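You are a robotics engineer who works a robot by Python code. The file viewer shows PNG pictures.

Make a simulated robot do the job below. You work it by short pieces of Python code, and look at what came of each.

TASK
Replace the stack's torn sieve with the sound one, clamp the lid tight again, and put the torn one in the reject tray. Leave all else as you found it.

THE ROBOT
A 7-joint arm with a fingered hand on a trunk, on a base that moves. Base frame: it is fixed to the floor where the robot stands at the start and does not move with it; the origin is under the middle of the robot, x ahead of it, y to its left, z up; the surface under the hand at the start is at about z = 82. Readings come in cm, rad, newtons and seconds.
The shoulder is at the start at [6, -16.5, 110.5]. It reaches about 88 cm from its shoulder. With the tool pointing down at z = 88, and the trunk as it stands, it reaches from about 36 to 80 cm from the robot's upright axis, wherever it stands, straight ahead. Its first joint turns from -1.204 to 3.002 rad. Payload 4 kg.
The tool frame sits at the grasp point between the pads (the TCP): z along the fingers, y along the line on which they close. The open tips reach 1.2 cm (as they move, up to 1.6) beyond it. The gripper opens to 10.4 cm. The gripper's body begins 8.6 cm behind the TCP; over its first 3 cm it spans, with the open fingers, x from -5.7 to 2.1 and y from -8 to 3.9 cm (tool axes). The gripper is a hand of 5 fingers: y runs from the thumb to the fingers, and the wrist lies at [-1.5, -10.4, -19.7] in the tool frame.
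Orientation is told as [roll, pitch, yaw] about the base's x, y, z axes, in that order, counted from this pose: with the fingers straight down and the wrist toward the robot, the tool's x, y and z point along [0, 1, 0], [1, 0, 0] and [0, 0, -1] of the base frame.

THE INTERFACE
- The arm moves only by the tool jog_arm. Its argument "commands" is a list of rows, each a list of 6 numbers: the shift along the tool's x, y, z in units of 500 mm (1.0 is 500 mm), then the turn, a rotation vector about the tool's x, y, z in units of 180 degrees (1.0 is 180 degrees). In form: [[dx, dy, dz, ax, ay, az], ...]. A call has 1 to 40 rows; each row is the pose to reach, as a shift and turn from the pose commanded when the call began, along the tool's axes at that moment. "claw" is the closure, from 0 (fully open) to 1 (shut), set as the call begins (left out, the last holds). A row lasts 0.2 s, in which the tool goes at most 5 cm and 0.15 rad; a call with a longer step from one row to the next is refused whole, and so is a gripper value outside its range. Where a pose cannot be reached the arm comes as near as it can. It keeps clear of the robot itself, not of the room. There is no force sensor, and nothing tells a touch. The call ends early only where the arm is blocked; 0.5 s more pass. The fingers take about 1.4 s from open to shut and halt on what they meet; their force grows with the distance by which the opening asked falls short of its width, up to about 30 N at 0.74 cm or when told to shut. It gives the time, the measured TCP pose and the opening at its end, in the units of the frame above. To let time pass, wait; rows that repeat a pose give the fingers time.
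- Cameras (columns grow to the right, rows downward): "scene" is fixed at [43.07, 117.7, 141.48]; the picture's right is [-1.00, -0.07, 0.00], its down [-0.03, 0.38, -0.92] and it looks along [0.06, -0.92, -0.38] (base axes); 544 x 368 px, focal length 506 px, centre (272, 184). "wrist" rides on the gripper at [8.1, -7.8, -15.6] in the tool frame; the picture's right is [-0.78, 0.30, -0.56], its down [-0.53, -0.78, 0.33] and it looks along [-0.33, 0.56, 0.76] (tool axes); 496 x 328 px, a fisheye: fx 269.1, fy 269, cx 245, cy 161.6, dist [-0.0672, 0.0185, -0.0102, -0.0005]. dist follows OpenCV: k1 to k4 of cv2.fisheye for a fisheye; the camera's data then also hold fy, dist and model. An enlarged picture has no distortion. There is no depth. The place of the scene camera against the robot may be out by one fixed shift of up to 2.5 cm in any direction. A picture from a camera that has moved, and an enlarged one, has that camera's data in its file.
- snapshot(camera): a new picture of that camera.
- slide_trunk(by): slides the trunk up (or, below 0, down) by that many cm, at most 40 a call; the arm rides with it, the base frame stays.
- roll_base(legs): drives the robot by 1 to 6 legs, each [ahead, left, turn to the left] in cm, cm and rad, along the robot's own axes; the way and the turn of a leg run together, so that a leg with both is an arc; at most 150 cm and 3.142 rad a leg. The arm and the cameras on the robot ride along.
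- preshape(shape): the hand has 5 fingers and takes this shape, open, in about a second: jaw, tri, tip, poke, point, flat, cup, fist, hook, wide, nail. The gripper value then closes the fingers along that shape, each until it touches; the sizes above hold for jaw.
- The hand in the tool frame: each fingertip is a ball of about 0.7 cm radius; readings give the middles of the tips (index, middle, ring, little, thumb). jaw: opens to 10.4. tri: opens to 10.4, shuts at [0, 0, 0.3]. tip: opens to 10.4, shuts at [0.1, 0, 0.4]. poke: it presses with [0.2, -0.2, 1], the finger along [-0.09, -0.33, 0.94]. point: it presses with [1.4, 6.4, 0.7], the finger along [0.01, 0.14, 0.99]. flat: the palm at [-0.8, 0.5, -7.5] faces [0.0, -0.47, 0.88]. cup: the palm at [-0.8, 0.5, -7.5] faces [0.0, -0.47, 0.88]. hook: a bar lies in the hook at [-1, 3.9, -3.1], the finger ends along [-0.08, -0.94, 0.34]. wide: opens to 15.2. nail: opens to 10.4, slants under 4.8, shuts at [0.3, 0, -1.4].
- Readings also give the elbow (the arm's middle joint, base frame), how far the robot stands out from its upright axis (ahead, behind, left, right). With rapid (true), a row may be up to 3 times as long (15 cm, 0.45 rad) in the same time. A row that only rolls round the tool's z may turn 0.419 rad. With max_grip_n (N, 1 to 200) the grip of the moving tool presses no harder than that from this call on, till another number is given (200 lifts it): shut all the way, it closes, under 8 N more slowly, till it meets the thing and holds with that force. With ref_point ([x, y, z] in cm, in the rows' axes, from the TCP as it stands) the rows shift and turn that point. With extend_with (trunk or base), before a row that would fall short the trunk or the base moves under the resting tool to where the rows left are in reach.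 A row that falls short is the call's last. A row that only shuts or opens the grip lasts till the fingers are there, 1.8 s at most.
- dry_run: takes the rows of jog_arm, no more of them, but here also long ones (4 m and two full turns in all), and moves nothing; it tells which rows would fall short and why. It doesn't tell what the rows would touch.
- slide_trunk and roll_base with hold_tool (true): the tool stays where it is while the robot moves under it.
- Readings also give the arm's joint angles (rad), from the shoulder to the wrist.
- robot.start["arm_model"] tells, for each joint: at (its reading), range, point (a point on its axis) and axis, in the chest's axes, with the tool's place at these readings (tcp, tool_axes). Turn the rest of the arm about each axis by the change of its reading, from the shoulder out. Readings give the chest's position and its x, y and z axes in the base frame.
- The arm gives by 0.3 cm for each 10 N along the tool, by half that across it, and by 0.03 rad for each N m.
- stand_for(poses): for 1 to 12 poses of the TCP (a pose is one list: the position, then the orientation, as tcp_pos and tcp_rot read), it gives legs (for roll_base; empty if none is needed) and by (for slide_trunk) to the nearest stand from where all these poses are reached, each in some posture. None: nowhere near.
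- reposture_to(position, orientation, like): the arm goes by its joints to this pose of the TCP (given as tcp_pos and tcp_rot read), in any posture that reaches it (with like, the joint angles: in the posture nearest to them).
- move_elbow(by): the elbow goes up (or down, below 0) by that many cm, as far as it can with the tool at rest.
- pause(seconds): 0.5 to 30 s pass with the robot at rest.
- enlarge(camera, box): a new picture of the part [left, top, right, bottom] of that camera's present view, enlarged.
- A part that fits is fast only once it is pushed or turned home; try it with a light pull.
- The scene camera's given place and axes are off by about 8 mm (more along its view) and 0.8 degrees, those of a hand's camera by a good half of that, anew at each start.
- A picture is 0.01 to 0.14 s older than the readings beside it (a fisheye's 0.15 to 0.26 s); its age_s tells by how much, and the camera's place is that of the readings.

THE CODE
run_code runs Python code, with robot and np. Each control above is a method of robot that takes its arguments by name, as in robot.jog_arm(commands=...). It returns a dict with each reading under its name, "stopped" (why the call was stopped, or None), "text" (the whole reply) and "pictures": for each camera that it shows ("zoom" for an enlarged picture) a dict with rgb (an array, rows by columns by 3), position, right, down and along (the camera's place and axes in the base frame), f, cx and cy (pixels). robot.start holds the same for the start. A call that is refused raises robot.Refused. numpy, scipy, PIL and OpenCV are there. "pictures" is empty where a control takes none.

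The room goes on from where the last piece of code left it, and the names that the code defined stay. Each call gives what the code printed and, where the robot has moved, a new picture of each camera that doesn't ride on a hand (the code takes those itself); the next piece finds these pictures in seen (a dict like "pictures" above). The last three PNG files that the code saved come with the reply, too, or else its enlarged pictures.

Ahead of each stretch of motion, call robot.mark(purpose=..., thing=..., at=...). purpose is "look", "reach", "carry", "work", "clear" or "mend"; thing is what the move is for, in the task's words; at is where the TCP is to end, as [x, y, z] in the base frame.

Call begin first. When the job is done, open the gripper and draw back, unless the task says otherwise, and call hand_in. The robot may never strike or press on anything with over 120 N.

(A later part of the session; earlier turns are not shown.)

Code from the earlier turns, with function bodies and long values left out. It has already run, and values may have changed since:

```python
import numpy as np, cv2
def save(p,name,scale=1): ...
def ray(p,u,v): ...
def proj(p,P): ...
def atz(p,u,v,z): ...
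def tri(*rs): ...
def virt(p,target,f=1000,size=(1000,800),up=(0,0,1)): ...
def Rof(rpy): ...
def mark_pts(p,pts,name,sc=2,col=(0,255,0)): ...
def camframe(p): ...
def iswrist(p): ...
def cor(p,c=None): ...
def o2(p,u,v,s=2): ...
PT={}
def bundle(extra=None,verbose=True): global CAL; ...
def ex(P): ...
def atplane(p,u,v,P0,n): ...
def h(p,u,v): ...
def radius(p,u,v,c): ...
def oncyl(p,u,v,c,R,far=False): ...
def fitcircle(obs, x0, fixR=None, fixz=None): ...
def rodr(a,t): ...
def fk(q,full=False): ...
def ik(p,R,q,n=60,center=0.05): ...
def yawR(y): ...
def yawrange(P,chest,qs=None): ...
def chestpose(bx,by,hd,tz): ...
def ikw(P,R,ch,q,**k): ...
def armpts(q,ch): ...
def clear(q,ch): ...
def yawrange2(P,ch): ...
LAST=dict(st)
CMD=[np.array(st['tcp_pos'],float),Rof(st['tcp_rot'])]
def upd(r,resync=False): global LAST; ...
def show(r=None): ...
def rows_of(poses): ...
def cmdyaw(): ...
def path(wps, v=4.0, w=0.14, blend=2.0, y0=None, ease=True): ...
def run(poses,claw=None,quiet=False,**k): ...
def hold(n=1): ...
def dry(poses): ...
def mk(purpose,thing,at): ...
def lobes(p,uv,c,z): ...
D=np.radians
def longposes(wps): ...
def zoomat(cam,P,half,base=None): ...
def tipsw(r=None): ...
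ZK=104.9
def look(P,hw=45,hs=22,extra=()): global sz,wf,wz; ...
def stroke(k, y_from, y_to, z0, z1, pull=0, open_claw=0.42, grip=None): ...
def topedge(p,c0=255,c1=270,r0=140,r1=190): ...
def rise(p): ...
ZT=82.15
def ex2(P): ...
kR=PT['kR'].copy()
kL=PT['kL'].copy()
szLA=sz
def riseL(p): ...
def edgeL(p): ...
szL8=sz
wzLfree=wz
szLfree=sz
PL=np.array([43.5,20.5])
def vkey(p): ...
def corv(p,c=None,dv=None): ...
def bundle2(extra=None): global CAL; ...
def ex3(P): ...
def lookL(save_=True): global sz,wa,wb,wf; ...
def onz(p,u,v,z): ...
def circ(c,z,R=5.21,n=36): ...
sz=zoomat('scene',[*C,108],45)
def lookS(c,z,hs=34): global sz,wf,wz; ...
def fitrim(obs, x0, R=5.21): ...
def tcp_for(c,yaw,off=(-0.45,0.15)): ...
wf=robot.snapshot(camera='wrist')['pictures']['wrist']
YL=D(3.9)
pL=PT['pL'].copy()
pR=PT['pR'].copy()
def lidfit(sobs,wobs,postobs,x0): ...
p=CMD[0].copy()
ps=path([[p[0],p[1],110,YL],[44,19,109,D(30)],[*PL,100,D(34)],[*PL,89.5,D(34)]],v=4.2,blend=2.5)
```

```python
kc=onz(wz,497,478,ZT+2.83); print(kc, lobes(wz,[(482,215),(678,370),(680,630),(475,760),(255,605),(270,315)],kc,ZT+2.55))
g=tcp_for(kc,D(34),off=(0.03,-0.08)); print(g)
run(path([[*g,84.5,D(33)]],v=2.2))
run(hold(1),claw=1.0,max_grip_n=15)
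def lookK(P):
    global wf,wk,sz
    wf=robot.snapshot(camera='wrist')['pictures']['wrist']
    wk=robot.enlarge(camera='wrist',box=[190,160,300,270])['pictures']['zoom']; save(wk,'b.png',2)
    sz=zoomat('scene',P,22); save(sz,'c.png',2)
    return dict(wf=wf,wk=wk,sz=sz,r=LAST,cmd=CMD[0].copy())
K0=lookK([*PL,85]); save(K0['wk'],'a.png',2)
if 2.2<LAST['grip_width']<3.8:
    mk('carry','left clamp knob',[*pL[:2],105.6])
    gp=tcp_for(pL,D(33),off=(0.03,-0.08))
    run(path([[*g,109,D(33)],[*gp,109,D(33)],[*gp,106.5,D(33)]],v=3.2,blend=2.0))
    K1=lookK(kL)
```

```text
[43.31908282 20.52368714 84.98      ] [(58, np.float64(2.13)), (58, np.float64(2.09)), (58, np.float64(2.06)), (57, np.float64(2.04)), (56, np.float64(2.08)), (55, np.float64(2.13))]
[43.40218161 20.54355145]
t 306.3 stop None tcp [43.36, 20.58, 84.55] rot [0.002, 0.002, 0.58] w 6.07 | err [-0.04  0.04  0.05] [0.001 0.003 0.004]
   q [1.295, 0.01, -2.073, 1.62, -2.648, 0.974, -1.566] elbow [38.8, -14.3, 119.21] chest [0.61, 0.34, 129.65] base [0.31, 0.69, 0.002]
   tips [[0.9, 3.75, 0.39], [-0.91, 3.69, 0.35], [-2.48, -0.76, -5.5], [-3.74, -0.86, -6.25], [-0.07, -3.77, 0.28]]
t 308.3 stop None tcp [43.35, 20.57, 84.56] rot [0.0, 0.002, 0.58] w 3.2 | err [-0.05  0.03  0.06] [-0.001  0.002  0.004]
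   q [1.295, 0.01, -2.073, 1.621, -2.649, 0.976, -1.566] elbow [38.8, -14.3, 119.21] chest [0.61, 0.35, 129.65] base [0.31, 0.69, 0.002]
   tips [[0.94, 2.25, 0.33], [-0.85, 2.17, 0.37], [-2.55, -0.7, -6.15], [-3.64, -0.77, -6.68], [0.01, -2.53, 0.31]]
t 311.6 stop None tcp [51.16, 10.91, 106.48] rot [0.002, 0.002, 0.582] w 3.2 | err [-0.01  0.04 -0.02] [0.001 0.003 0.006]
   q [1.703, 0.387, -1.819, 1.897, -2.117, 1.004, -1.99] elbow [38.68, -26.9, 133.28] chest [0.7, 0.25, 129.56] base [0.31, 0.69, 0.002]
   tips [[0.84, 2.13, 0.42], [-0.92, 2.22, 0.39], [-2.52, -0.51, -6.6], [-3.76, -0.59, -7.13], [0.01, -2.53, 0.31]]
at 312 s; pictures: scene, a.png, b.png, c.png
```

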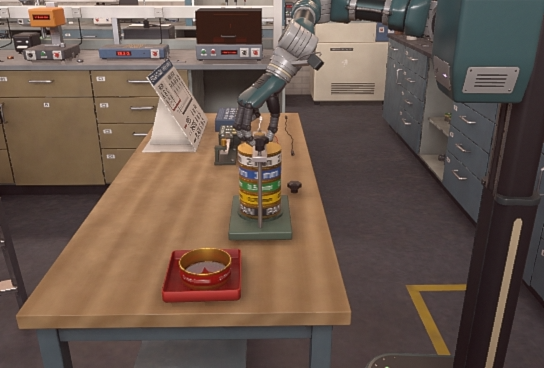

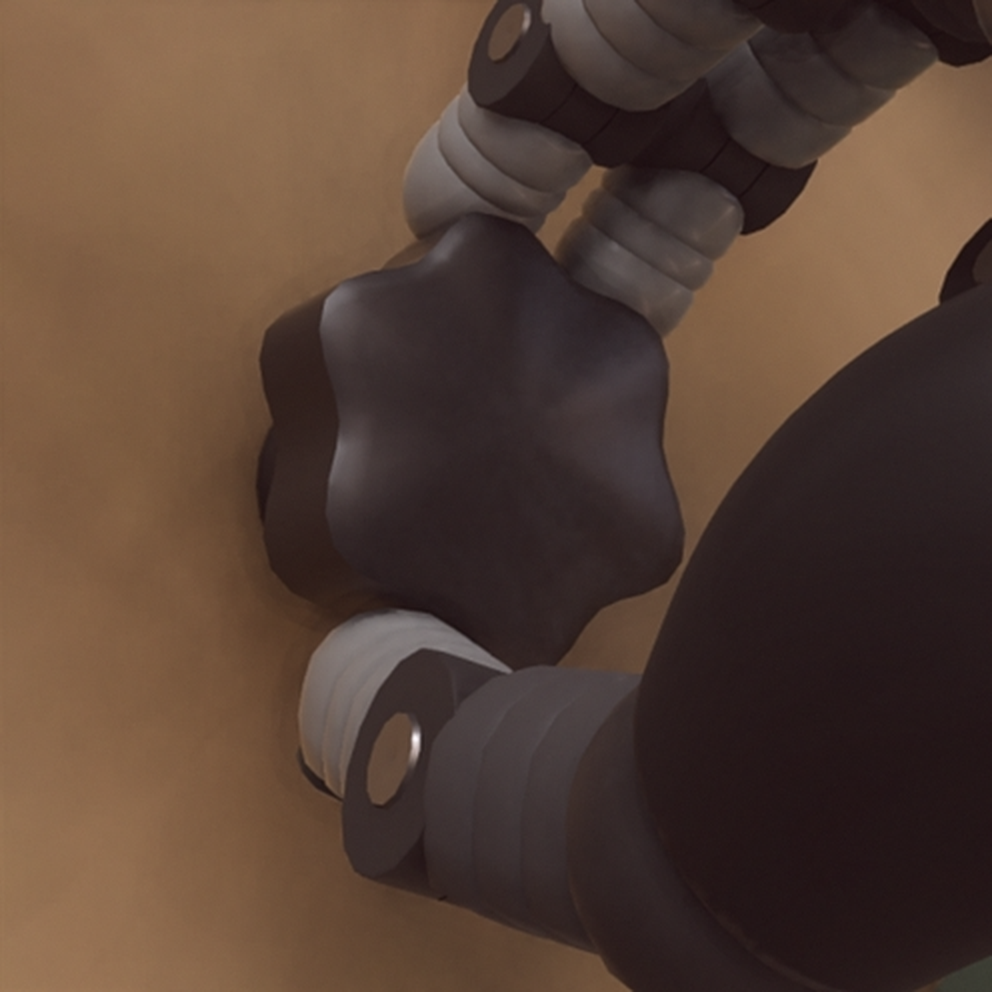

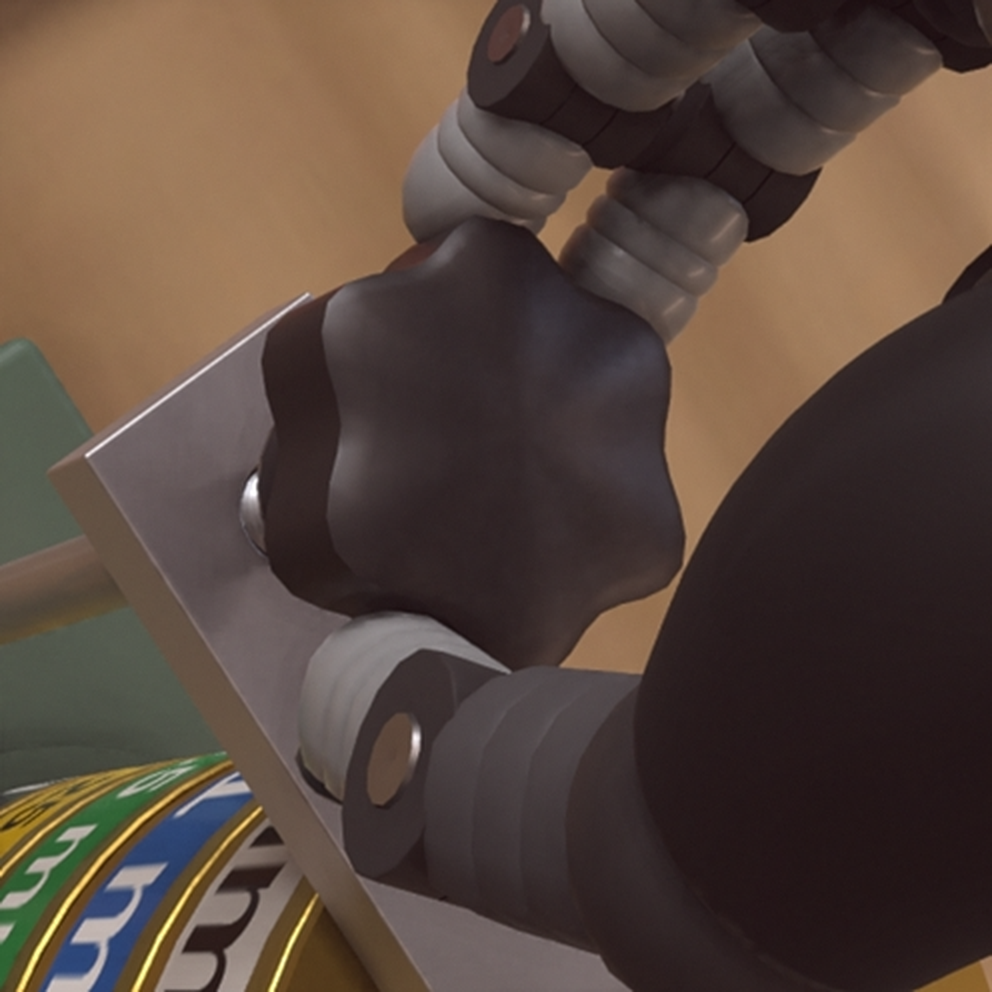

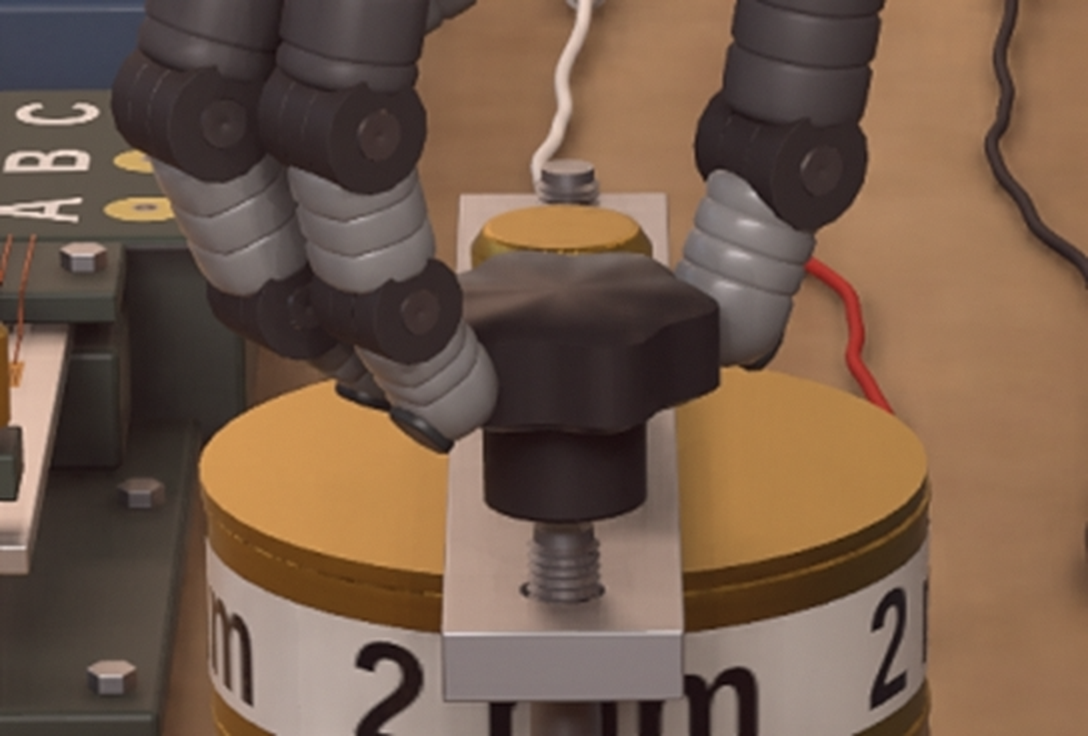

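```python
def knobfit(K,top_w,top_s,refs):
    o,d=h(K['wk'],*top_w)
    offs=[]
    for P,(a,b) in refs:
        oo,dd=h(K['wk'],a,b); X=oo+dd*(P[2]-oo[2])/dd[2]; offs.append(P-X)
    print('view offs',np.round(offs,2))
    P,e=tri((o+np.mean(offs,0),d),h(K['sz'],*top_s)); print('knob top',P.round(2),e); return P
print(lobes(K1['wk'],[(500,220),(665,350),(678,575),(345,570),(325,305)],[51.1,10.85],106.6))
P=knobfit(K1,(527,430),(563,296),[(PT['bL1']+[0.02,-0.03,0],(88,457)),(PT['bL2']+[0.02,-0.03,0],(308,293))]); print(P-pL)
# same measure on the picture taken when it had just come off the thread
Kf=dict(wk=wzLfree,sz=szLfree); P2=knobfit(Kf,(540,440),(548,308),[(PT['bL1'],(2,455)),(PT['bL2'],(278,261))]); print(P2-pL)
```

```text
[(1, np.float64(1.9)), (54, np.float64(1.91)), (51, np.float64(2.08)), (4, np.float64(2.25)), (3, np.float64(2.16))]
view offs [[ 0.18 -0.01  0.  ]
 [ 0.19 -0.05  0.  ]]
knob top [ 51.12  10.8  106.8 ] [0.06, 0.06]
[ 0.03773096 -0.05397592  3.23769444]
view offs [[ 0.13 -0.09  0.  ]
 [ 0.19 -0.1   0.  ]]
knob top [ 51.13  10.78 106.42] [0.1, 0.1]
[ 0.04629312 -0.07514772  2.85831203]
at 312 s; pictures: none, as the robot has not moved
```

```python
p=CMD[0].copy()
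run([(p+[-0.01,0.02,-dz],CMD[1].copy()) for dz in (0.25,0.5,0.7,0.85)])
K2=lookK(kL); save(K2['sz'],'a.png',2)
def hubrise(p,k):
    # height of the knob from the head's upper outline
    pass
print(K2['sz']['cx'],K2['sz']['cy'],szLA['cx'],szLA['cy'])
```

```text
t 312.5 stop None tcp [51.13, 10.91, 105.85] rot [0.001, -0.001, 0.58] w 3.19 | err [-0.03  0.02  0.2 ] [ 0.001 -0.     0.004]
   q [1.688, 0.384, -1.826, 1.894, -2.14, 0.998, -1.979] elbow [38.78, -26.8, 132.98] chest [0.69, 0.24, 129.56] base [0.31, 0.69, 0.002]
   tips [[0.84, 2.13, 0.42], [-0.92, 2.22, 0.39], [-2.52, -0.51, -6.6], [-3.76, -0.59, -7.13], [0.01, -2.53, 0.31]]
384.9 535.3 376.5 526.9
at 313 s; pictures: scene, b.png, c.png, a.png
```

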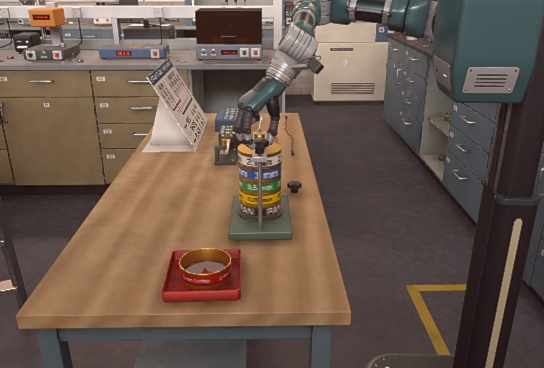

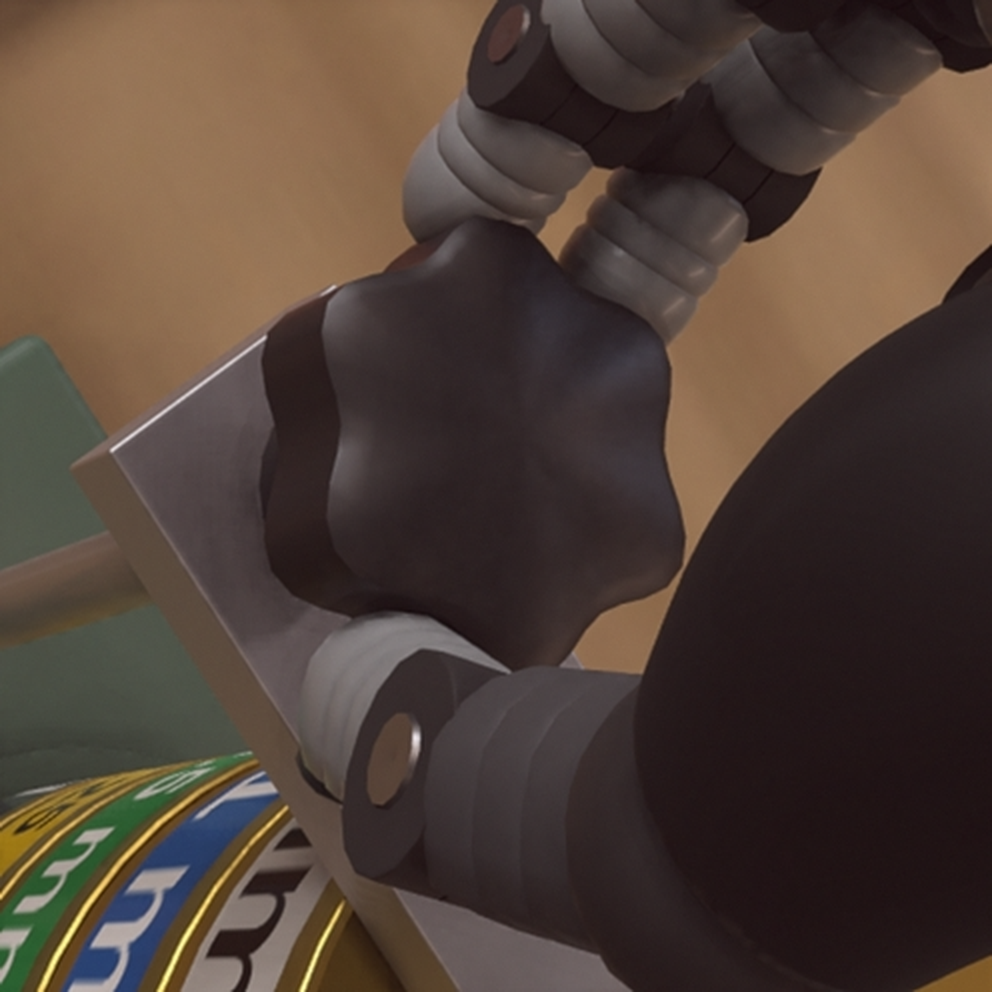

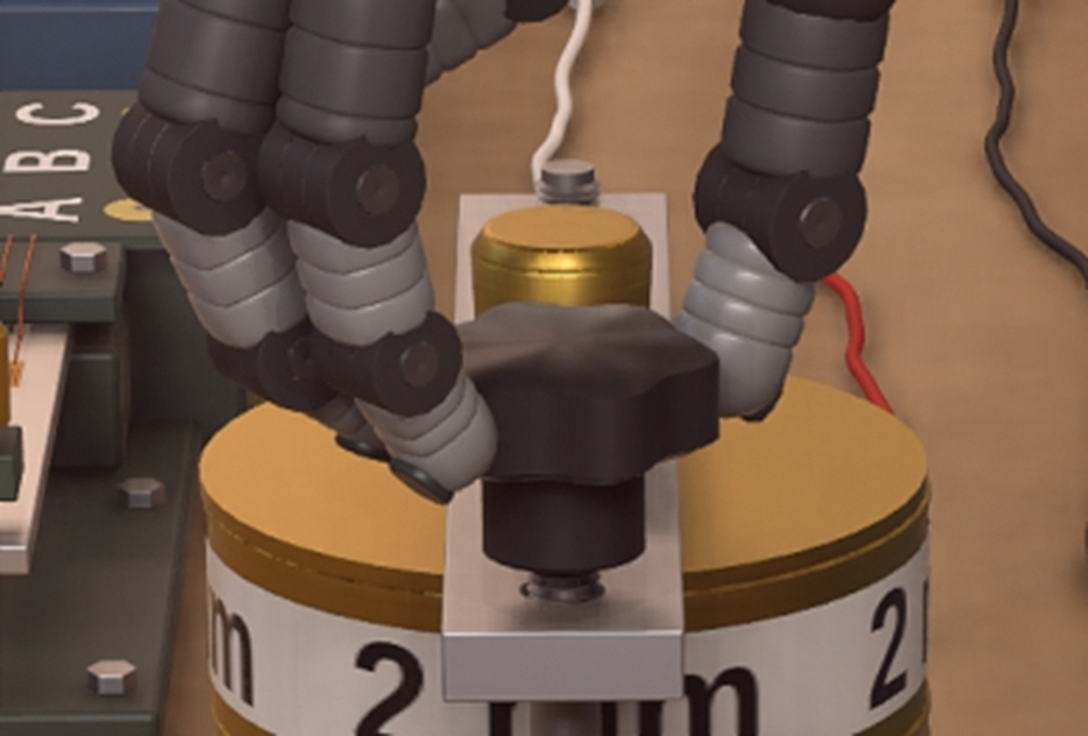

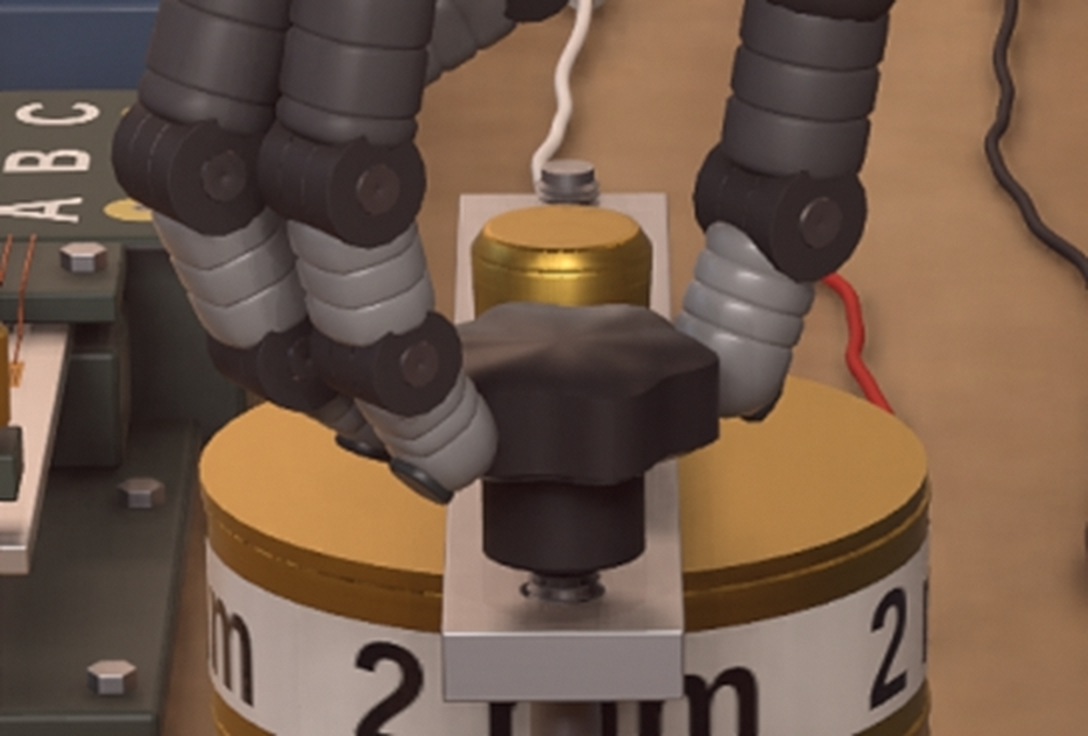

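```python
def shifted(p,ref):
    M=np.float32([[1,0,ref['cx']-p['cx']],[0,1,ref['cy']-p['cy']]]); q=dict(p); q['rgb']=cv2.warpAffine(p['rgb'].astype(np.uint8),M,(544,368)); return q
def hubL(p):
    q=shifted(p,szLA); g=q['rgb'][250:304].astype(float).mean(2)
    out=[]
    for c in (243,304):   # hub's lower edge left and right of the post
        col=g[:,c-2:c+3].mean(1); d=np.diff(col); i=np.argmax(d); lo=max(0,i-2); ww=np.maximum(d[lo:i+3],0); out.append(250+(ww*np.arange(lo,lo+len(ww))).sum()/ww.sum())
    return np.mean(out)
def riseL2(p): return round((hubL(szLA)-hubL(p))/(szLA['f']/112.6*0.95),3)
print(riseL2(szL8),riseL2(K2['sz']))
AL=CMD[0][:2]+yawR(D(33))[:2,:2]@[0.03,-0.08]
def turn(A,y0,y1,z0,z1,w=0.27):
    wps=[[*tcp_for(A,y0+(y1-y0)*t,off=(0.03,-0.08)),z0+(z1-z0)*t,y0+(y1-y0)*t] for t in (0.25,0.5,0.75,1.0)]
    return path(wps,w=w,blend=0,y0=y0)
mk('work','left clamp knob',[*pL[:2],105])
z=CMD[0][2]
run(turn(AL,D(33),D(-147),z,z-0.07,w=0.22)); mL=1
K3=lookK(kL); print(riseL2(K3['sz']))
```

```text
0.601 0.605
t 316.2 stop None tcp [51.03, 10.87, 105.62] rot [0.003, -0.007, -2.573] w 3.25 | err [0.04 0.02 0.04] [-0.006  0.004 -0.007]
   q [1.602, -0.201, -1.813, 0.792, -1.108, 2.012, 0.449] elbow [39.23, -7.05, 130.21] chest [0.78, 0.37, 129.39] base [0.31, 0.68, 0.002]
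   tips [[1.04, 2.21, 0.41], [-0.92, 2.22, 0.39], [-2.52, -0.51, -6.6], [-3.76, -0.59, -7.13], [0.01, -2.53, 0.31]]
0.53
at 316 s; pictures: scene, b.png, c.png
```

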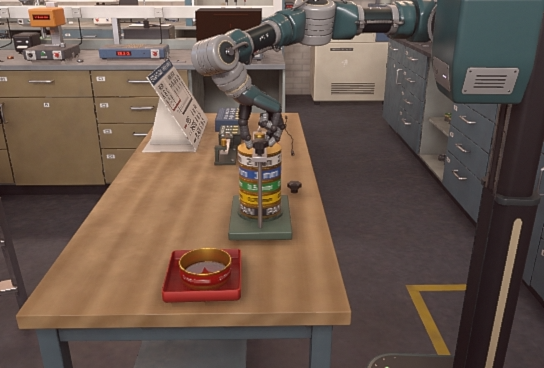

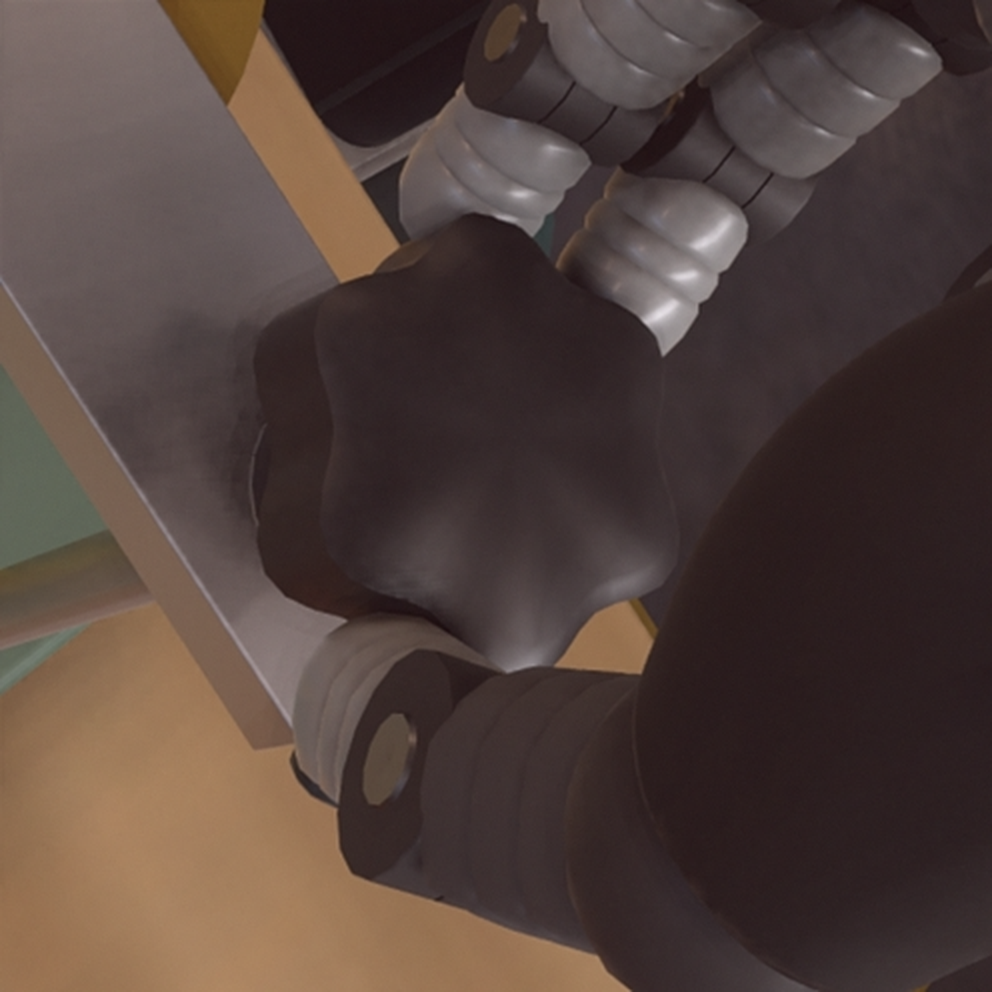

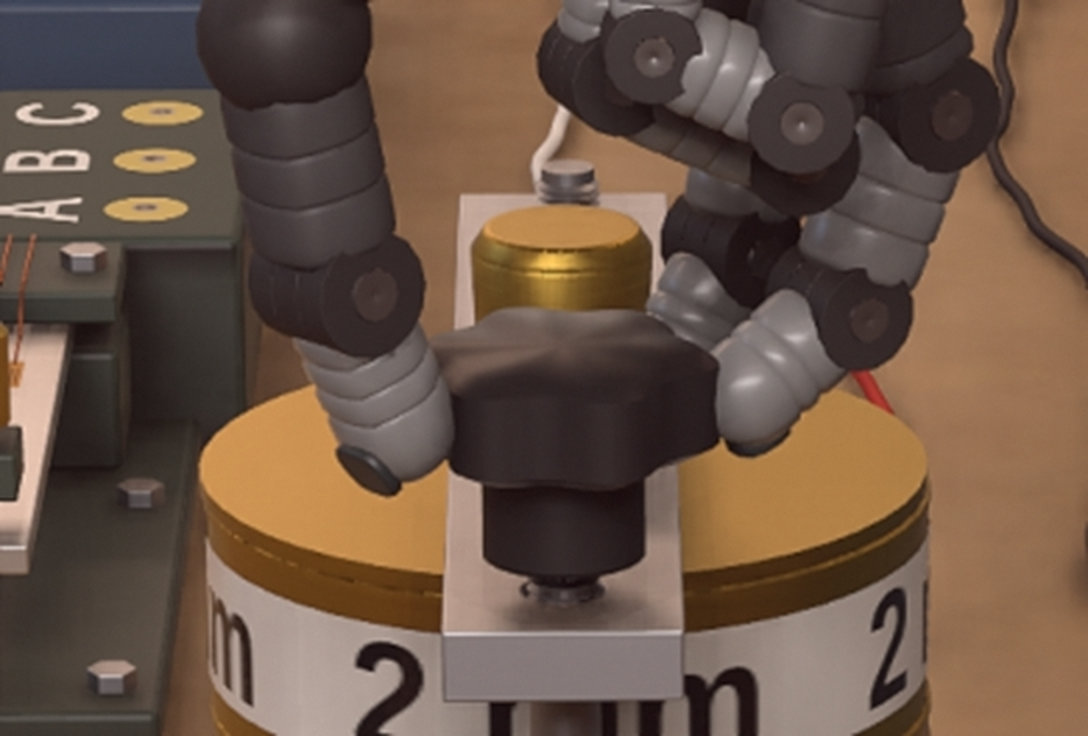

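```python
def cwstroke(A,rise0,y0=D(33),y1=D(-147),grip=15,w=0.3,dz=None):
    z0=ZK+0.03+rise0; dz=0.15*(y1-y0)/(2*np.pi) if dz is None else dz
    run(hold(1),claw=0.42,quiet=True)
    run(path([[*tcp_for(A,y0,off=(0.03,-0.08)),z0,y0]],w=0.38),quiet=True)
    run(hold(1),claw=1.0,quiet=True,max_grip_n=grip)
    run(turn(A,y0,y1,z0,z0+dz,w=w))
AL=np.array([51.11,10.83])
rs=0.53
for i in range(6):
    cwstroke(AL,rs); mL+=1
    K4=lookK(kL); r2=riseL2(K4['sz']); print(mL,r2,0.605-0.075*mL)
    rs=0.605-0.075*mL
    if abs(r2-rs)>0.045 or LAST['stopped']: break
```

```text
t 326.5 stop None tcp [50.99, 10.91, 105.4] rot [-0.004, -0.001, -2.571] w 3.12 | err [-0.04  0.1   0.02] [ 0.003  0.003 -0.005]
   q [1.602, -0.19, -1.81, 0.81, -1.108, 2.004, 0.454] elbow [39.18, -7.45, 130.07] chest [0.89, 0.49, 129.23] base [0.32, 0.69, 0.002]
   tips [[0.89, 2.21, 0.37], [-0.9, 2.3, 0.39], [-2.5, -0.54, -6.6], [-3.7, -0.55, -7.06], [0.2, -2.46, 0.31]]
2 0.456 0.45499999999999996
t 336.7 stop None tcp [51.05, 11.04, 105.24] rot [0.001, -0.005, -2.57] w 3.16 | err [ 0.02  0.23 -0.07] [-0.004  0.004 -0.004]
   q [1.59, -0.201, -1.812, 0.789, -1.121, 2.007, 0.443] elbow [39.34, -7.36, 129.69] chest [0.78, 0.39, 129.76] base [0.31, 0.68, 0.002]
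   tips [[0.89, 2.18, 0.36], [-0.86, 2.21, 0.36], [-2.48, -0.38, -6.57], [-3.65, -0.47, -7.07], [0.03, -2.47, 0.3]]
3 0.383 0.38
t 347.3 stop None tcp [50.86, 10.88, 105.04] rot [-0.002, -0.001, -2.566] w 3.08 | err [-0.17  0.07 -0.19] [ 0.001  0.002 -0.   ]
   q [1.59, -0.194, -1.803, 0.801, -1.124, 2.005, 0.445] elbow [39.26, -7.59, 129.83] chest [0.76, 0.28, 129.42] base [0.31, 0.68, 0.002]
   tips [[0.94, 2.08, 0.36], [-0.92, 2.07, 0.5], [-2.5, -0.47, -6.68], [-3.74, -0.62, -7.14], [-0.02, -2.61, 0.39]]
4 0.31 0.305
t 357.0 stop None tcp [50.97, 10.96, 105.01] rot [0.006, -0.005, -2.568] w 3.02 | err [-0.06  0.15 -0.15] [-0.008  0.001 -0.002]
   q [1.574, -0.194, -1.789, 0.798, -1.15, 2.011, 0.45] elbow [39.25, -7.31, 129.47] chest [0.7, 0.5, 129.78] base [0.32, 0.69, 0.003]
   tips [[0.9, 2.08, 0.4], [-0.91, 2.11, 0.49], [-2.44, -0.34, -6.66], [-3.63, -0.53, -7.1], [-0.19, -2.61, 0.24]]
5 0.23 0.22999999999999998
t 366.6 stop None tcp [51.01, 10.93, 104.93] rot [0.004, -0.006, -2.566] w 3.05 | err [-0.02  0.12 -0.16] [-0.007  0.003 -0.   ]
   q [1.578, -0.199, -1.813, 0.792, -1.133, 1.998, 0.442] elbow [39.38, -7.15, 129.91] chest [0.76, 0.41, 130.22] base [0.31, 0.69, 0.002]
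   tips [[0.94, 2.09, 0.43], [-0.91, 2.1, 0.32], [-2.42, -0.46, -6.5], [-3.72, -0.56, -7.07], [-0.02, -2.55, 0.34]]
6 0.152 0.15500000000000003
t 377.0 stop None tcp [51.01, 10.82, 104.95] rot [-0.004, -0.001, -2.567] w 3.13 | err [-0.02  0.01 -0.06] [ 0.003  0.003 -0.001]
   q [1.566, -0.199, -1.798, 0.791, -1.152, 2.0, 0.442] elbow [39.34, -7.43, 129.56] chest [0.83, 0.44, 130.37] base [0.32, 0.68, 0.002]
   tips [[0.93, 2.33, 0.42], [-0.81, 2.19, 0.45], [-2.55, -0.44, -6.58], [-3.73, -0.64, -6.99], [0.01, -2.53, 0.21]]
7 0.075 0.07999999999999996
at 377 s; pictures: scene, b.png, c.png
```

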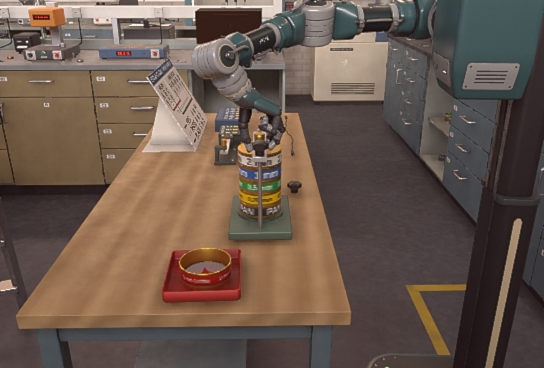

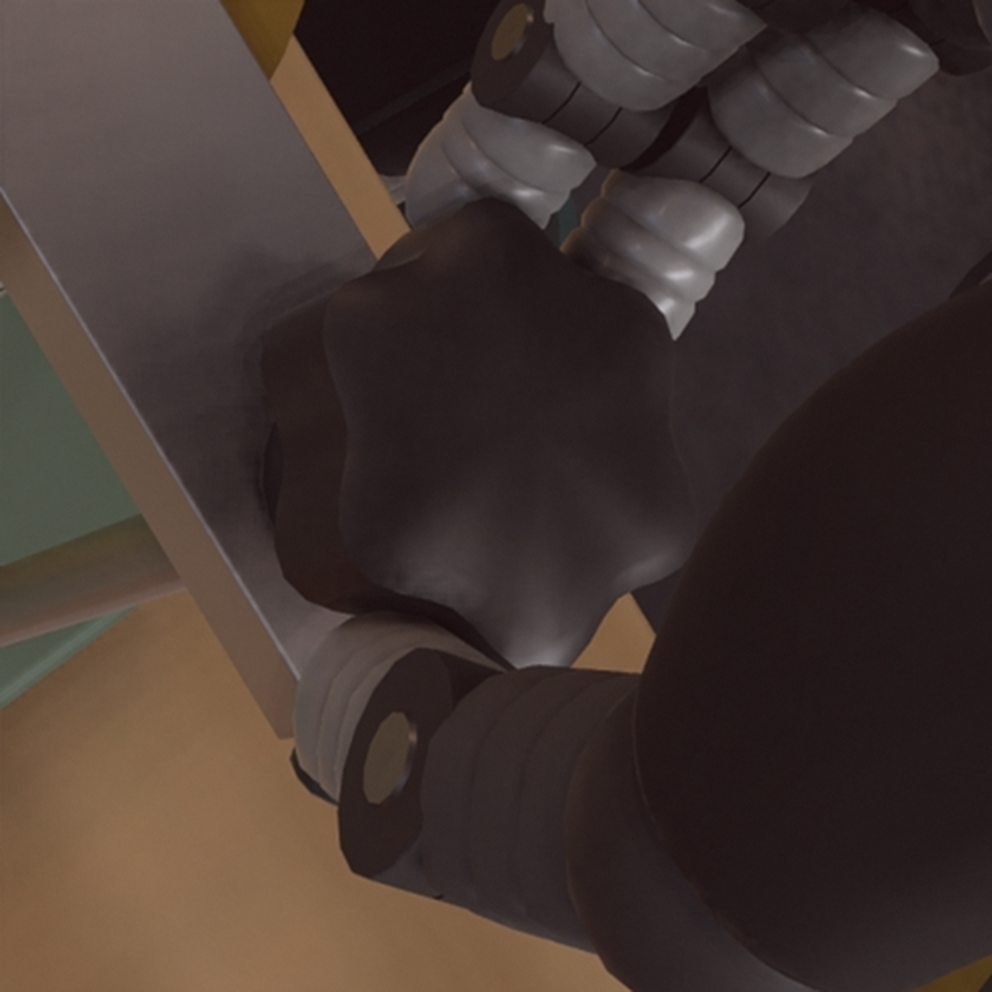

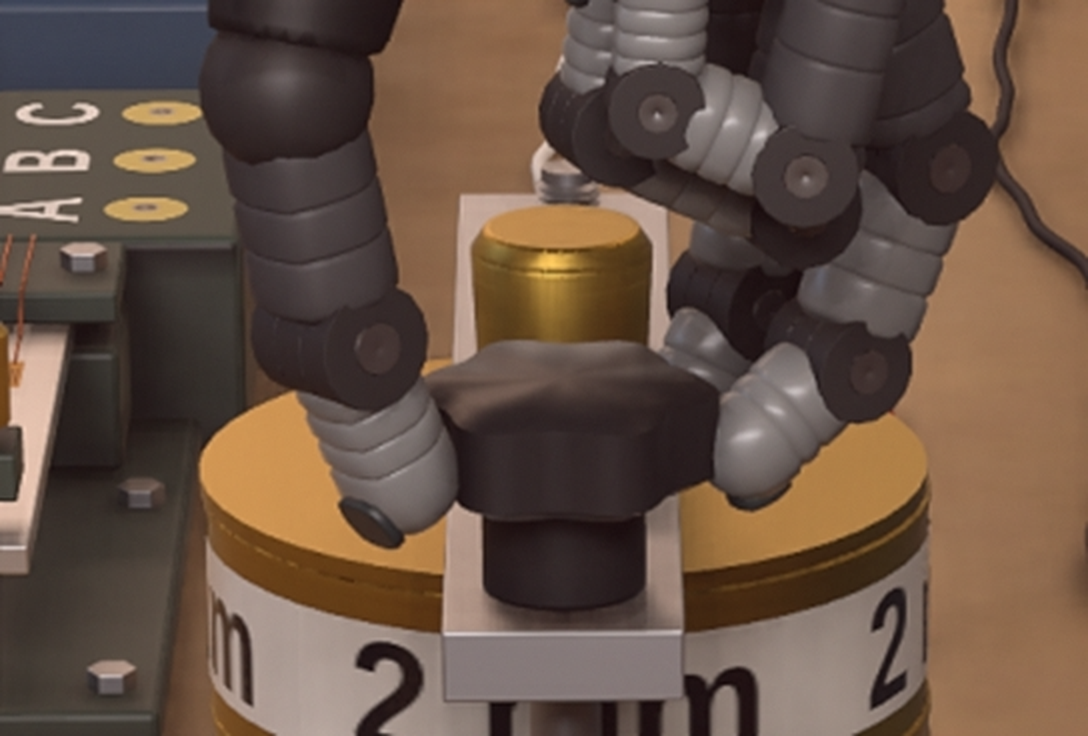

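```python
p=CMD[0].copy()
mk('clear','left clamp knob',[p[0],p[1],110])
run(hold(1),claw=0.42,quiet=True)
PR2=np.array([43.6,-16.95])
mk('reach','right clamp knob',[*PR2,84.5])
ps=path([[p[0],p[1],110,D(-147)],[45,-14,110,D(-15)],[*PR2,94,D(33)],[*PR2,89.5,D(33)]],v=4.2,w=0.145,blend=2.0); print(len(ps))
run(ps)
look([*PR2,85],hw=40,extra=[[*PR2,ZT+2.83]])
```

```text
26
t 385.6 stop None tcp [43.55, -17.08, 89.57] rot [-0.002, 0.004, 0.574] w 6.04 | err [-0.05 -0.13  0.07] [-0.004  0.002 -0.002]
   q [1.337, 1.171, -2.035, 2.087, -2.623, 0.545, -2.22] elbow [20.85, -46.82, 126.22] chest [0.53, 0.04, 130.5] base [0.31, 0.69, 0.002]
   tips [[0.92, 3.67, 0.35], [-0.93, 3.74, 0.31], [-2.51, -0.72, -5.46], [-3.68, -0.93, -6.09], [-0.04, -3.76, 0.35]]
at 386 s; pictures: scene, b.png, c.png
```

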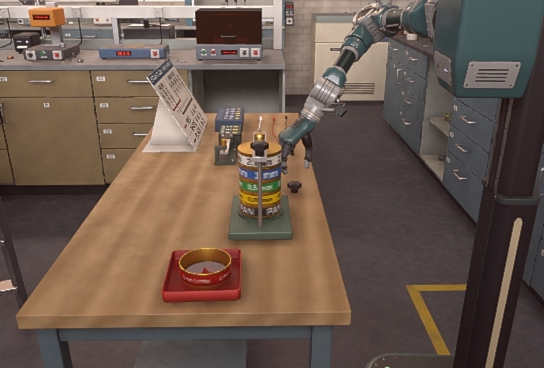

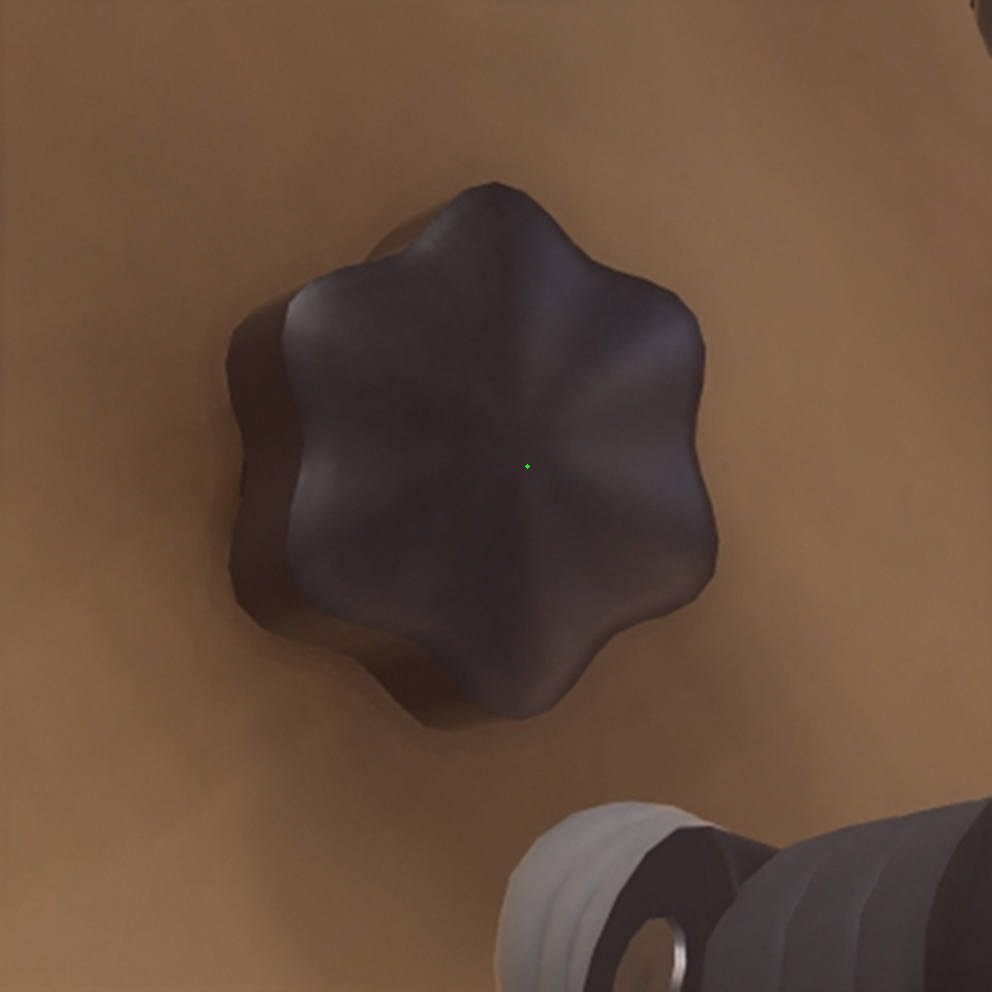

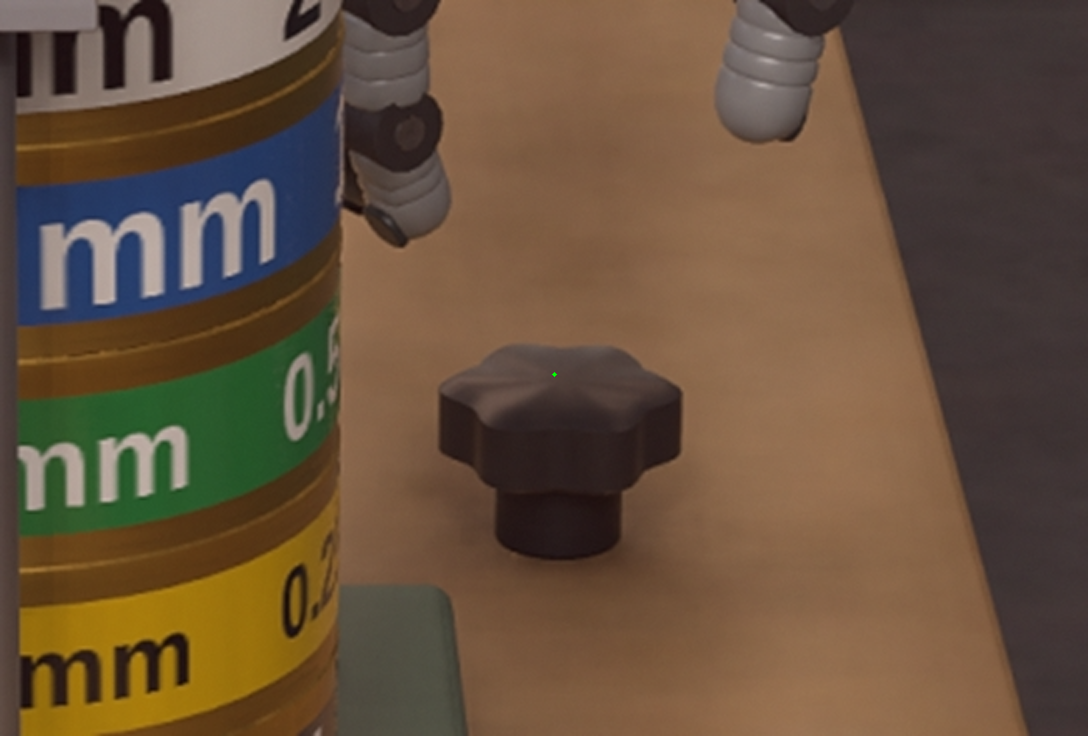

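```python
kc=onz(wz,525,437,ZT+2.83); print(kc)
g=tcp_for((kc[:2]*0.6+0.4*np.array([43.52,-16.9])),D(33),off=(0.03,-0.08))+[0.02,0.06]; print(g)
run(path([[*g,84.5,D(33)]],v=2.2))
run(hold(1),claw=1.0,max_grip_n=15)
K0=lookK([*PR2,85]); save(K0['wk'],'a.png',2)
if 2.2<LAST['grip_width']<3.8:
    mk('carry','right clamp knob',[*pR[:2],105.6])
    gp=tcp_for(pR,D(33),off=(0.03,-0.08))
    run(path([[*g,109,D(33)],[*gp,109,D(33)],[*gp,106.5,D(33)]],v=3.2,blend=2.0))
    K1=lookK(kR)
```

```text
[ 43.70693087 -16.75347278  84.98      ]
[ 43.73559134 -16.73367266]
t 386.7 stop None tcp [43.85, -16.8, 84.59] rot [-0.002, 0.004, 0.574] w 6.04 | err [ 0.11 -0.07  0.09] [-0.004  0.002 -0.002]
   q [1.147, 1.108, -1.941, 1.97, -2.759, 0.497, -2.154] elbow [21.38, -45.6, 122.76] chest [0.55, 0.04, 130.42] base [0.31, 0.69, 0.002]
   tips [[0.92, 3.67, 0.35], [-0.93, 3.74, 0.31], [-2.51, -0.72, -5.46], [-3.68, -0.93, -6.09], [-0.04, -3.76, 0.35]]
t 388.3 stop None tcp [43.83, -16.83, 84.55] rot [-0.002, 0.004, 0.574] w 3.19 | err [ 0.09 -0.1   0.05] [-0.004  0.002 -0.002]
   q [1.145, 1.108, -1.941, 1.97, -2.761, 0.497, -2.15] elbow [21.38, -45.6, 122.76] chest [0.54, 0.03, 130.42] base [0.31, 0.69, 0.002]
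   tips [[0.9, 2.13, 0.4], [-0.94, 2.13, 0.4], [-2.54, -0.68, -5.73], [-3.52, -0.79, -6.37], [-0.02, -2.66, 0.15]]
t 391.6 stop None tcp [52.36, -6.39, 106.44] rot [-0.002, 0.004, 0.574] w 2.94 | err [-0.14 -0.33 -0.06] [-0.004  0.002 -0.002]
   q [1.679, 0.876, -1.82, 2.033, -2.026, 0.883, -2.37] elbow [29.7, -40.82, 132.19] chest [0.68, 0.06, 130.09] base [0.31, 0.69, 0.002]
   tips [[0.9, 2.13, 0.4], [-0.94, 2.13, 0.4], [-2.49, -0.34, -6.55], [-3.72, -0.57, -7.03], [0.23, -2.51, 0.3]]
at 392 s; pictures: scene, a.png, b.png, c.png
```

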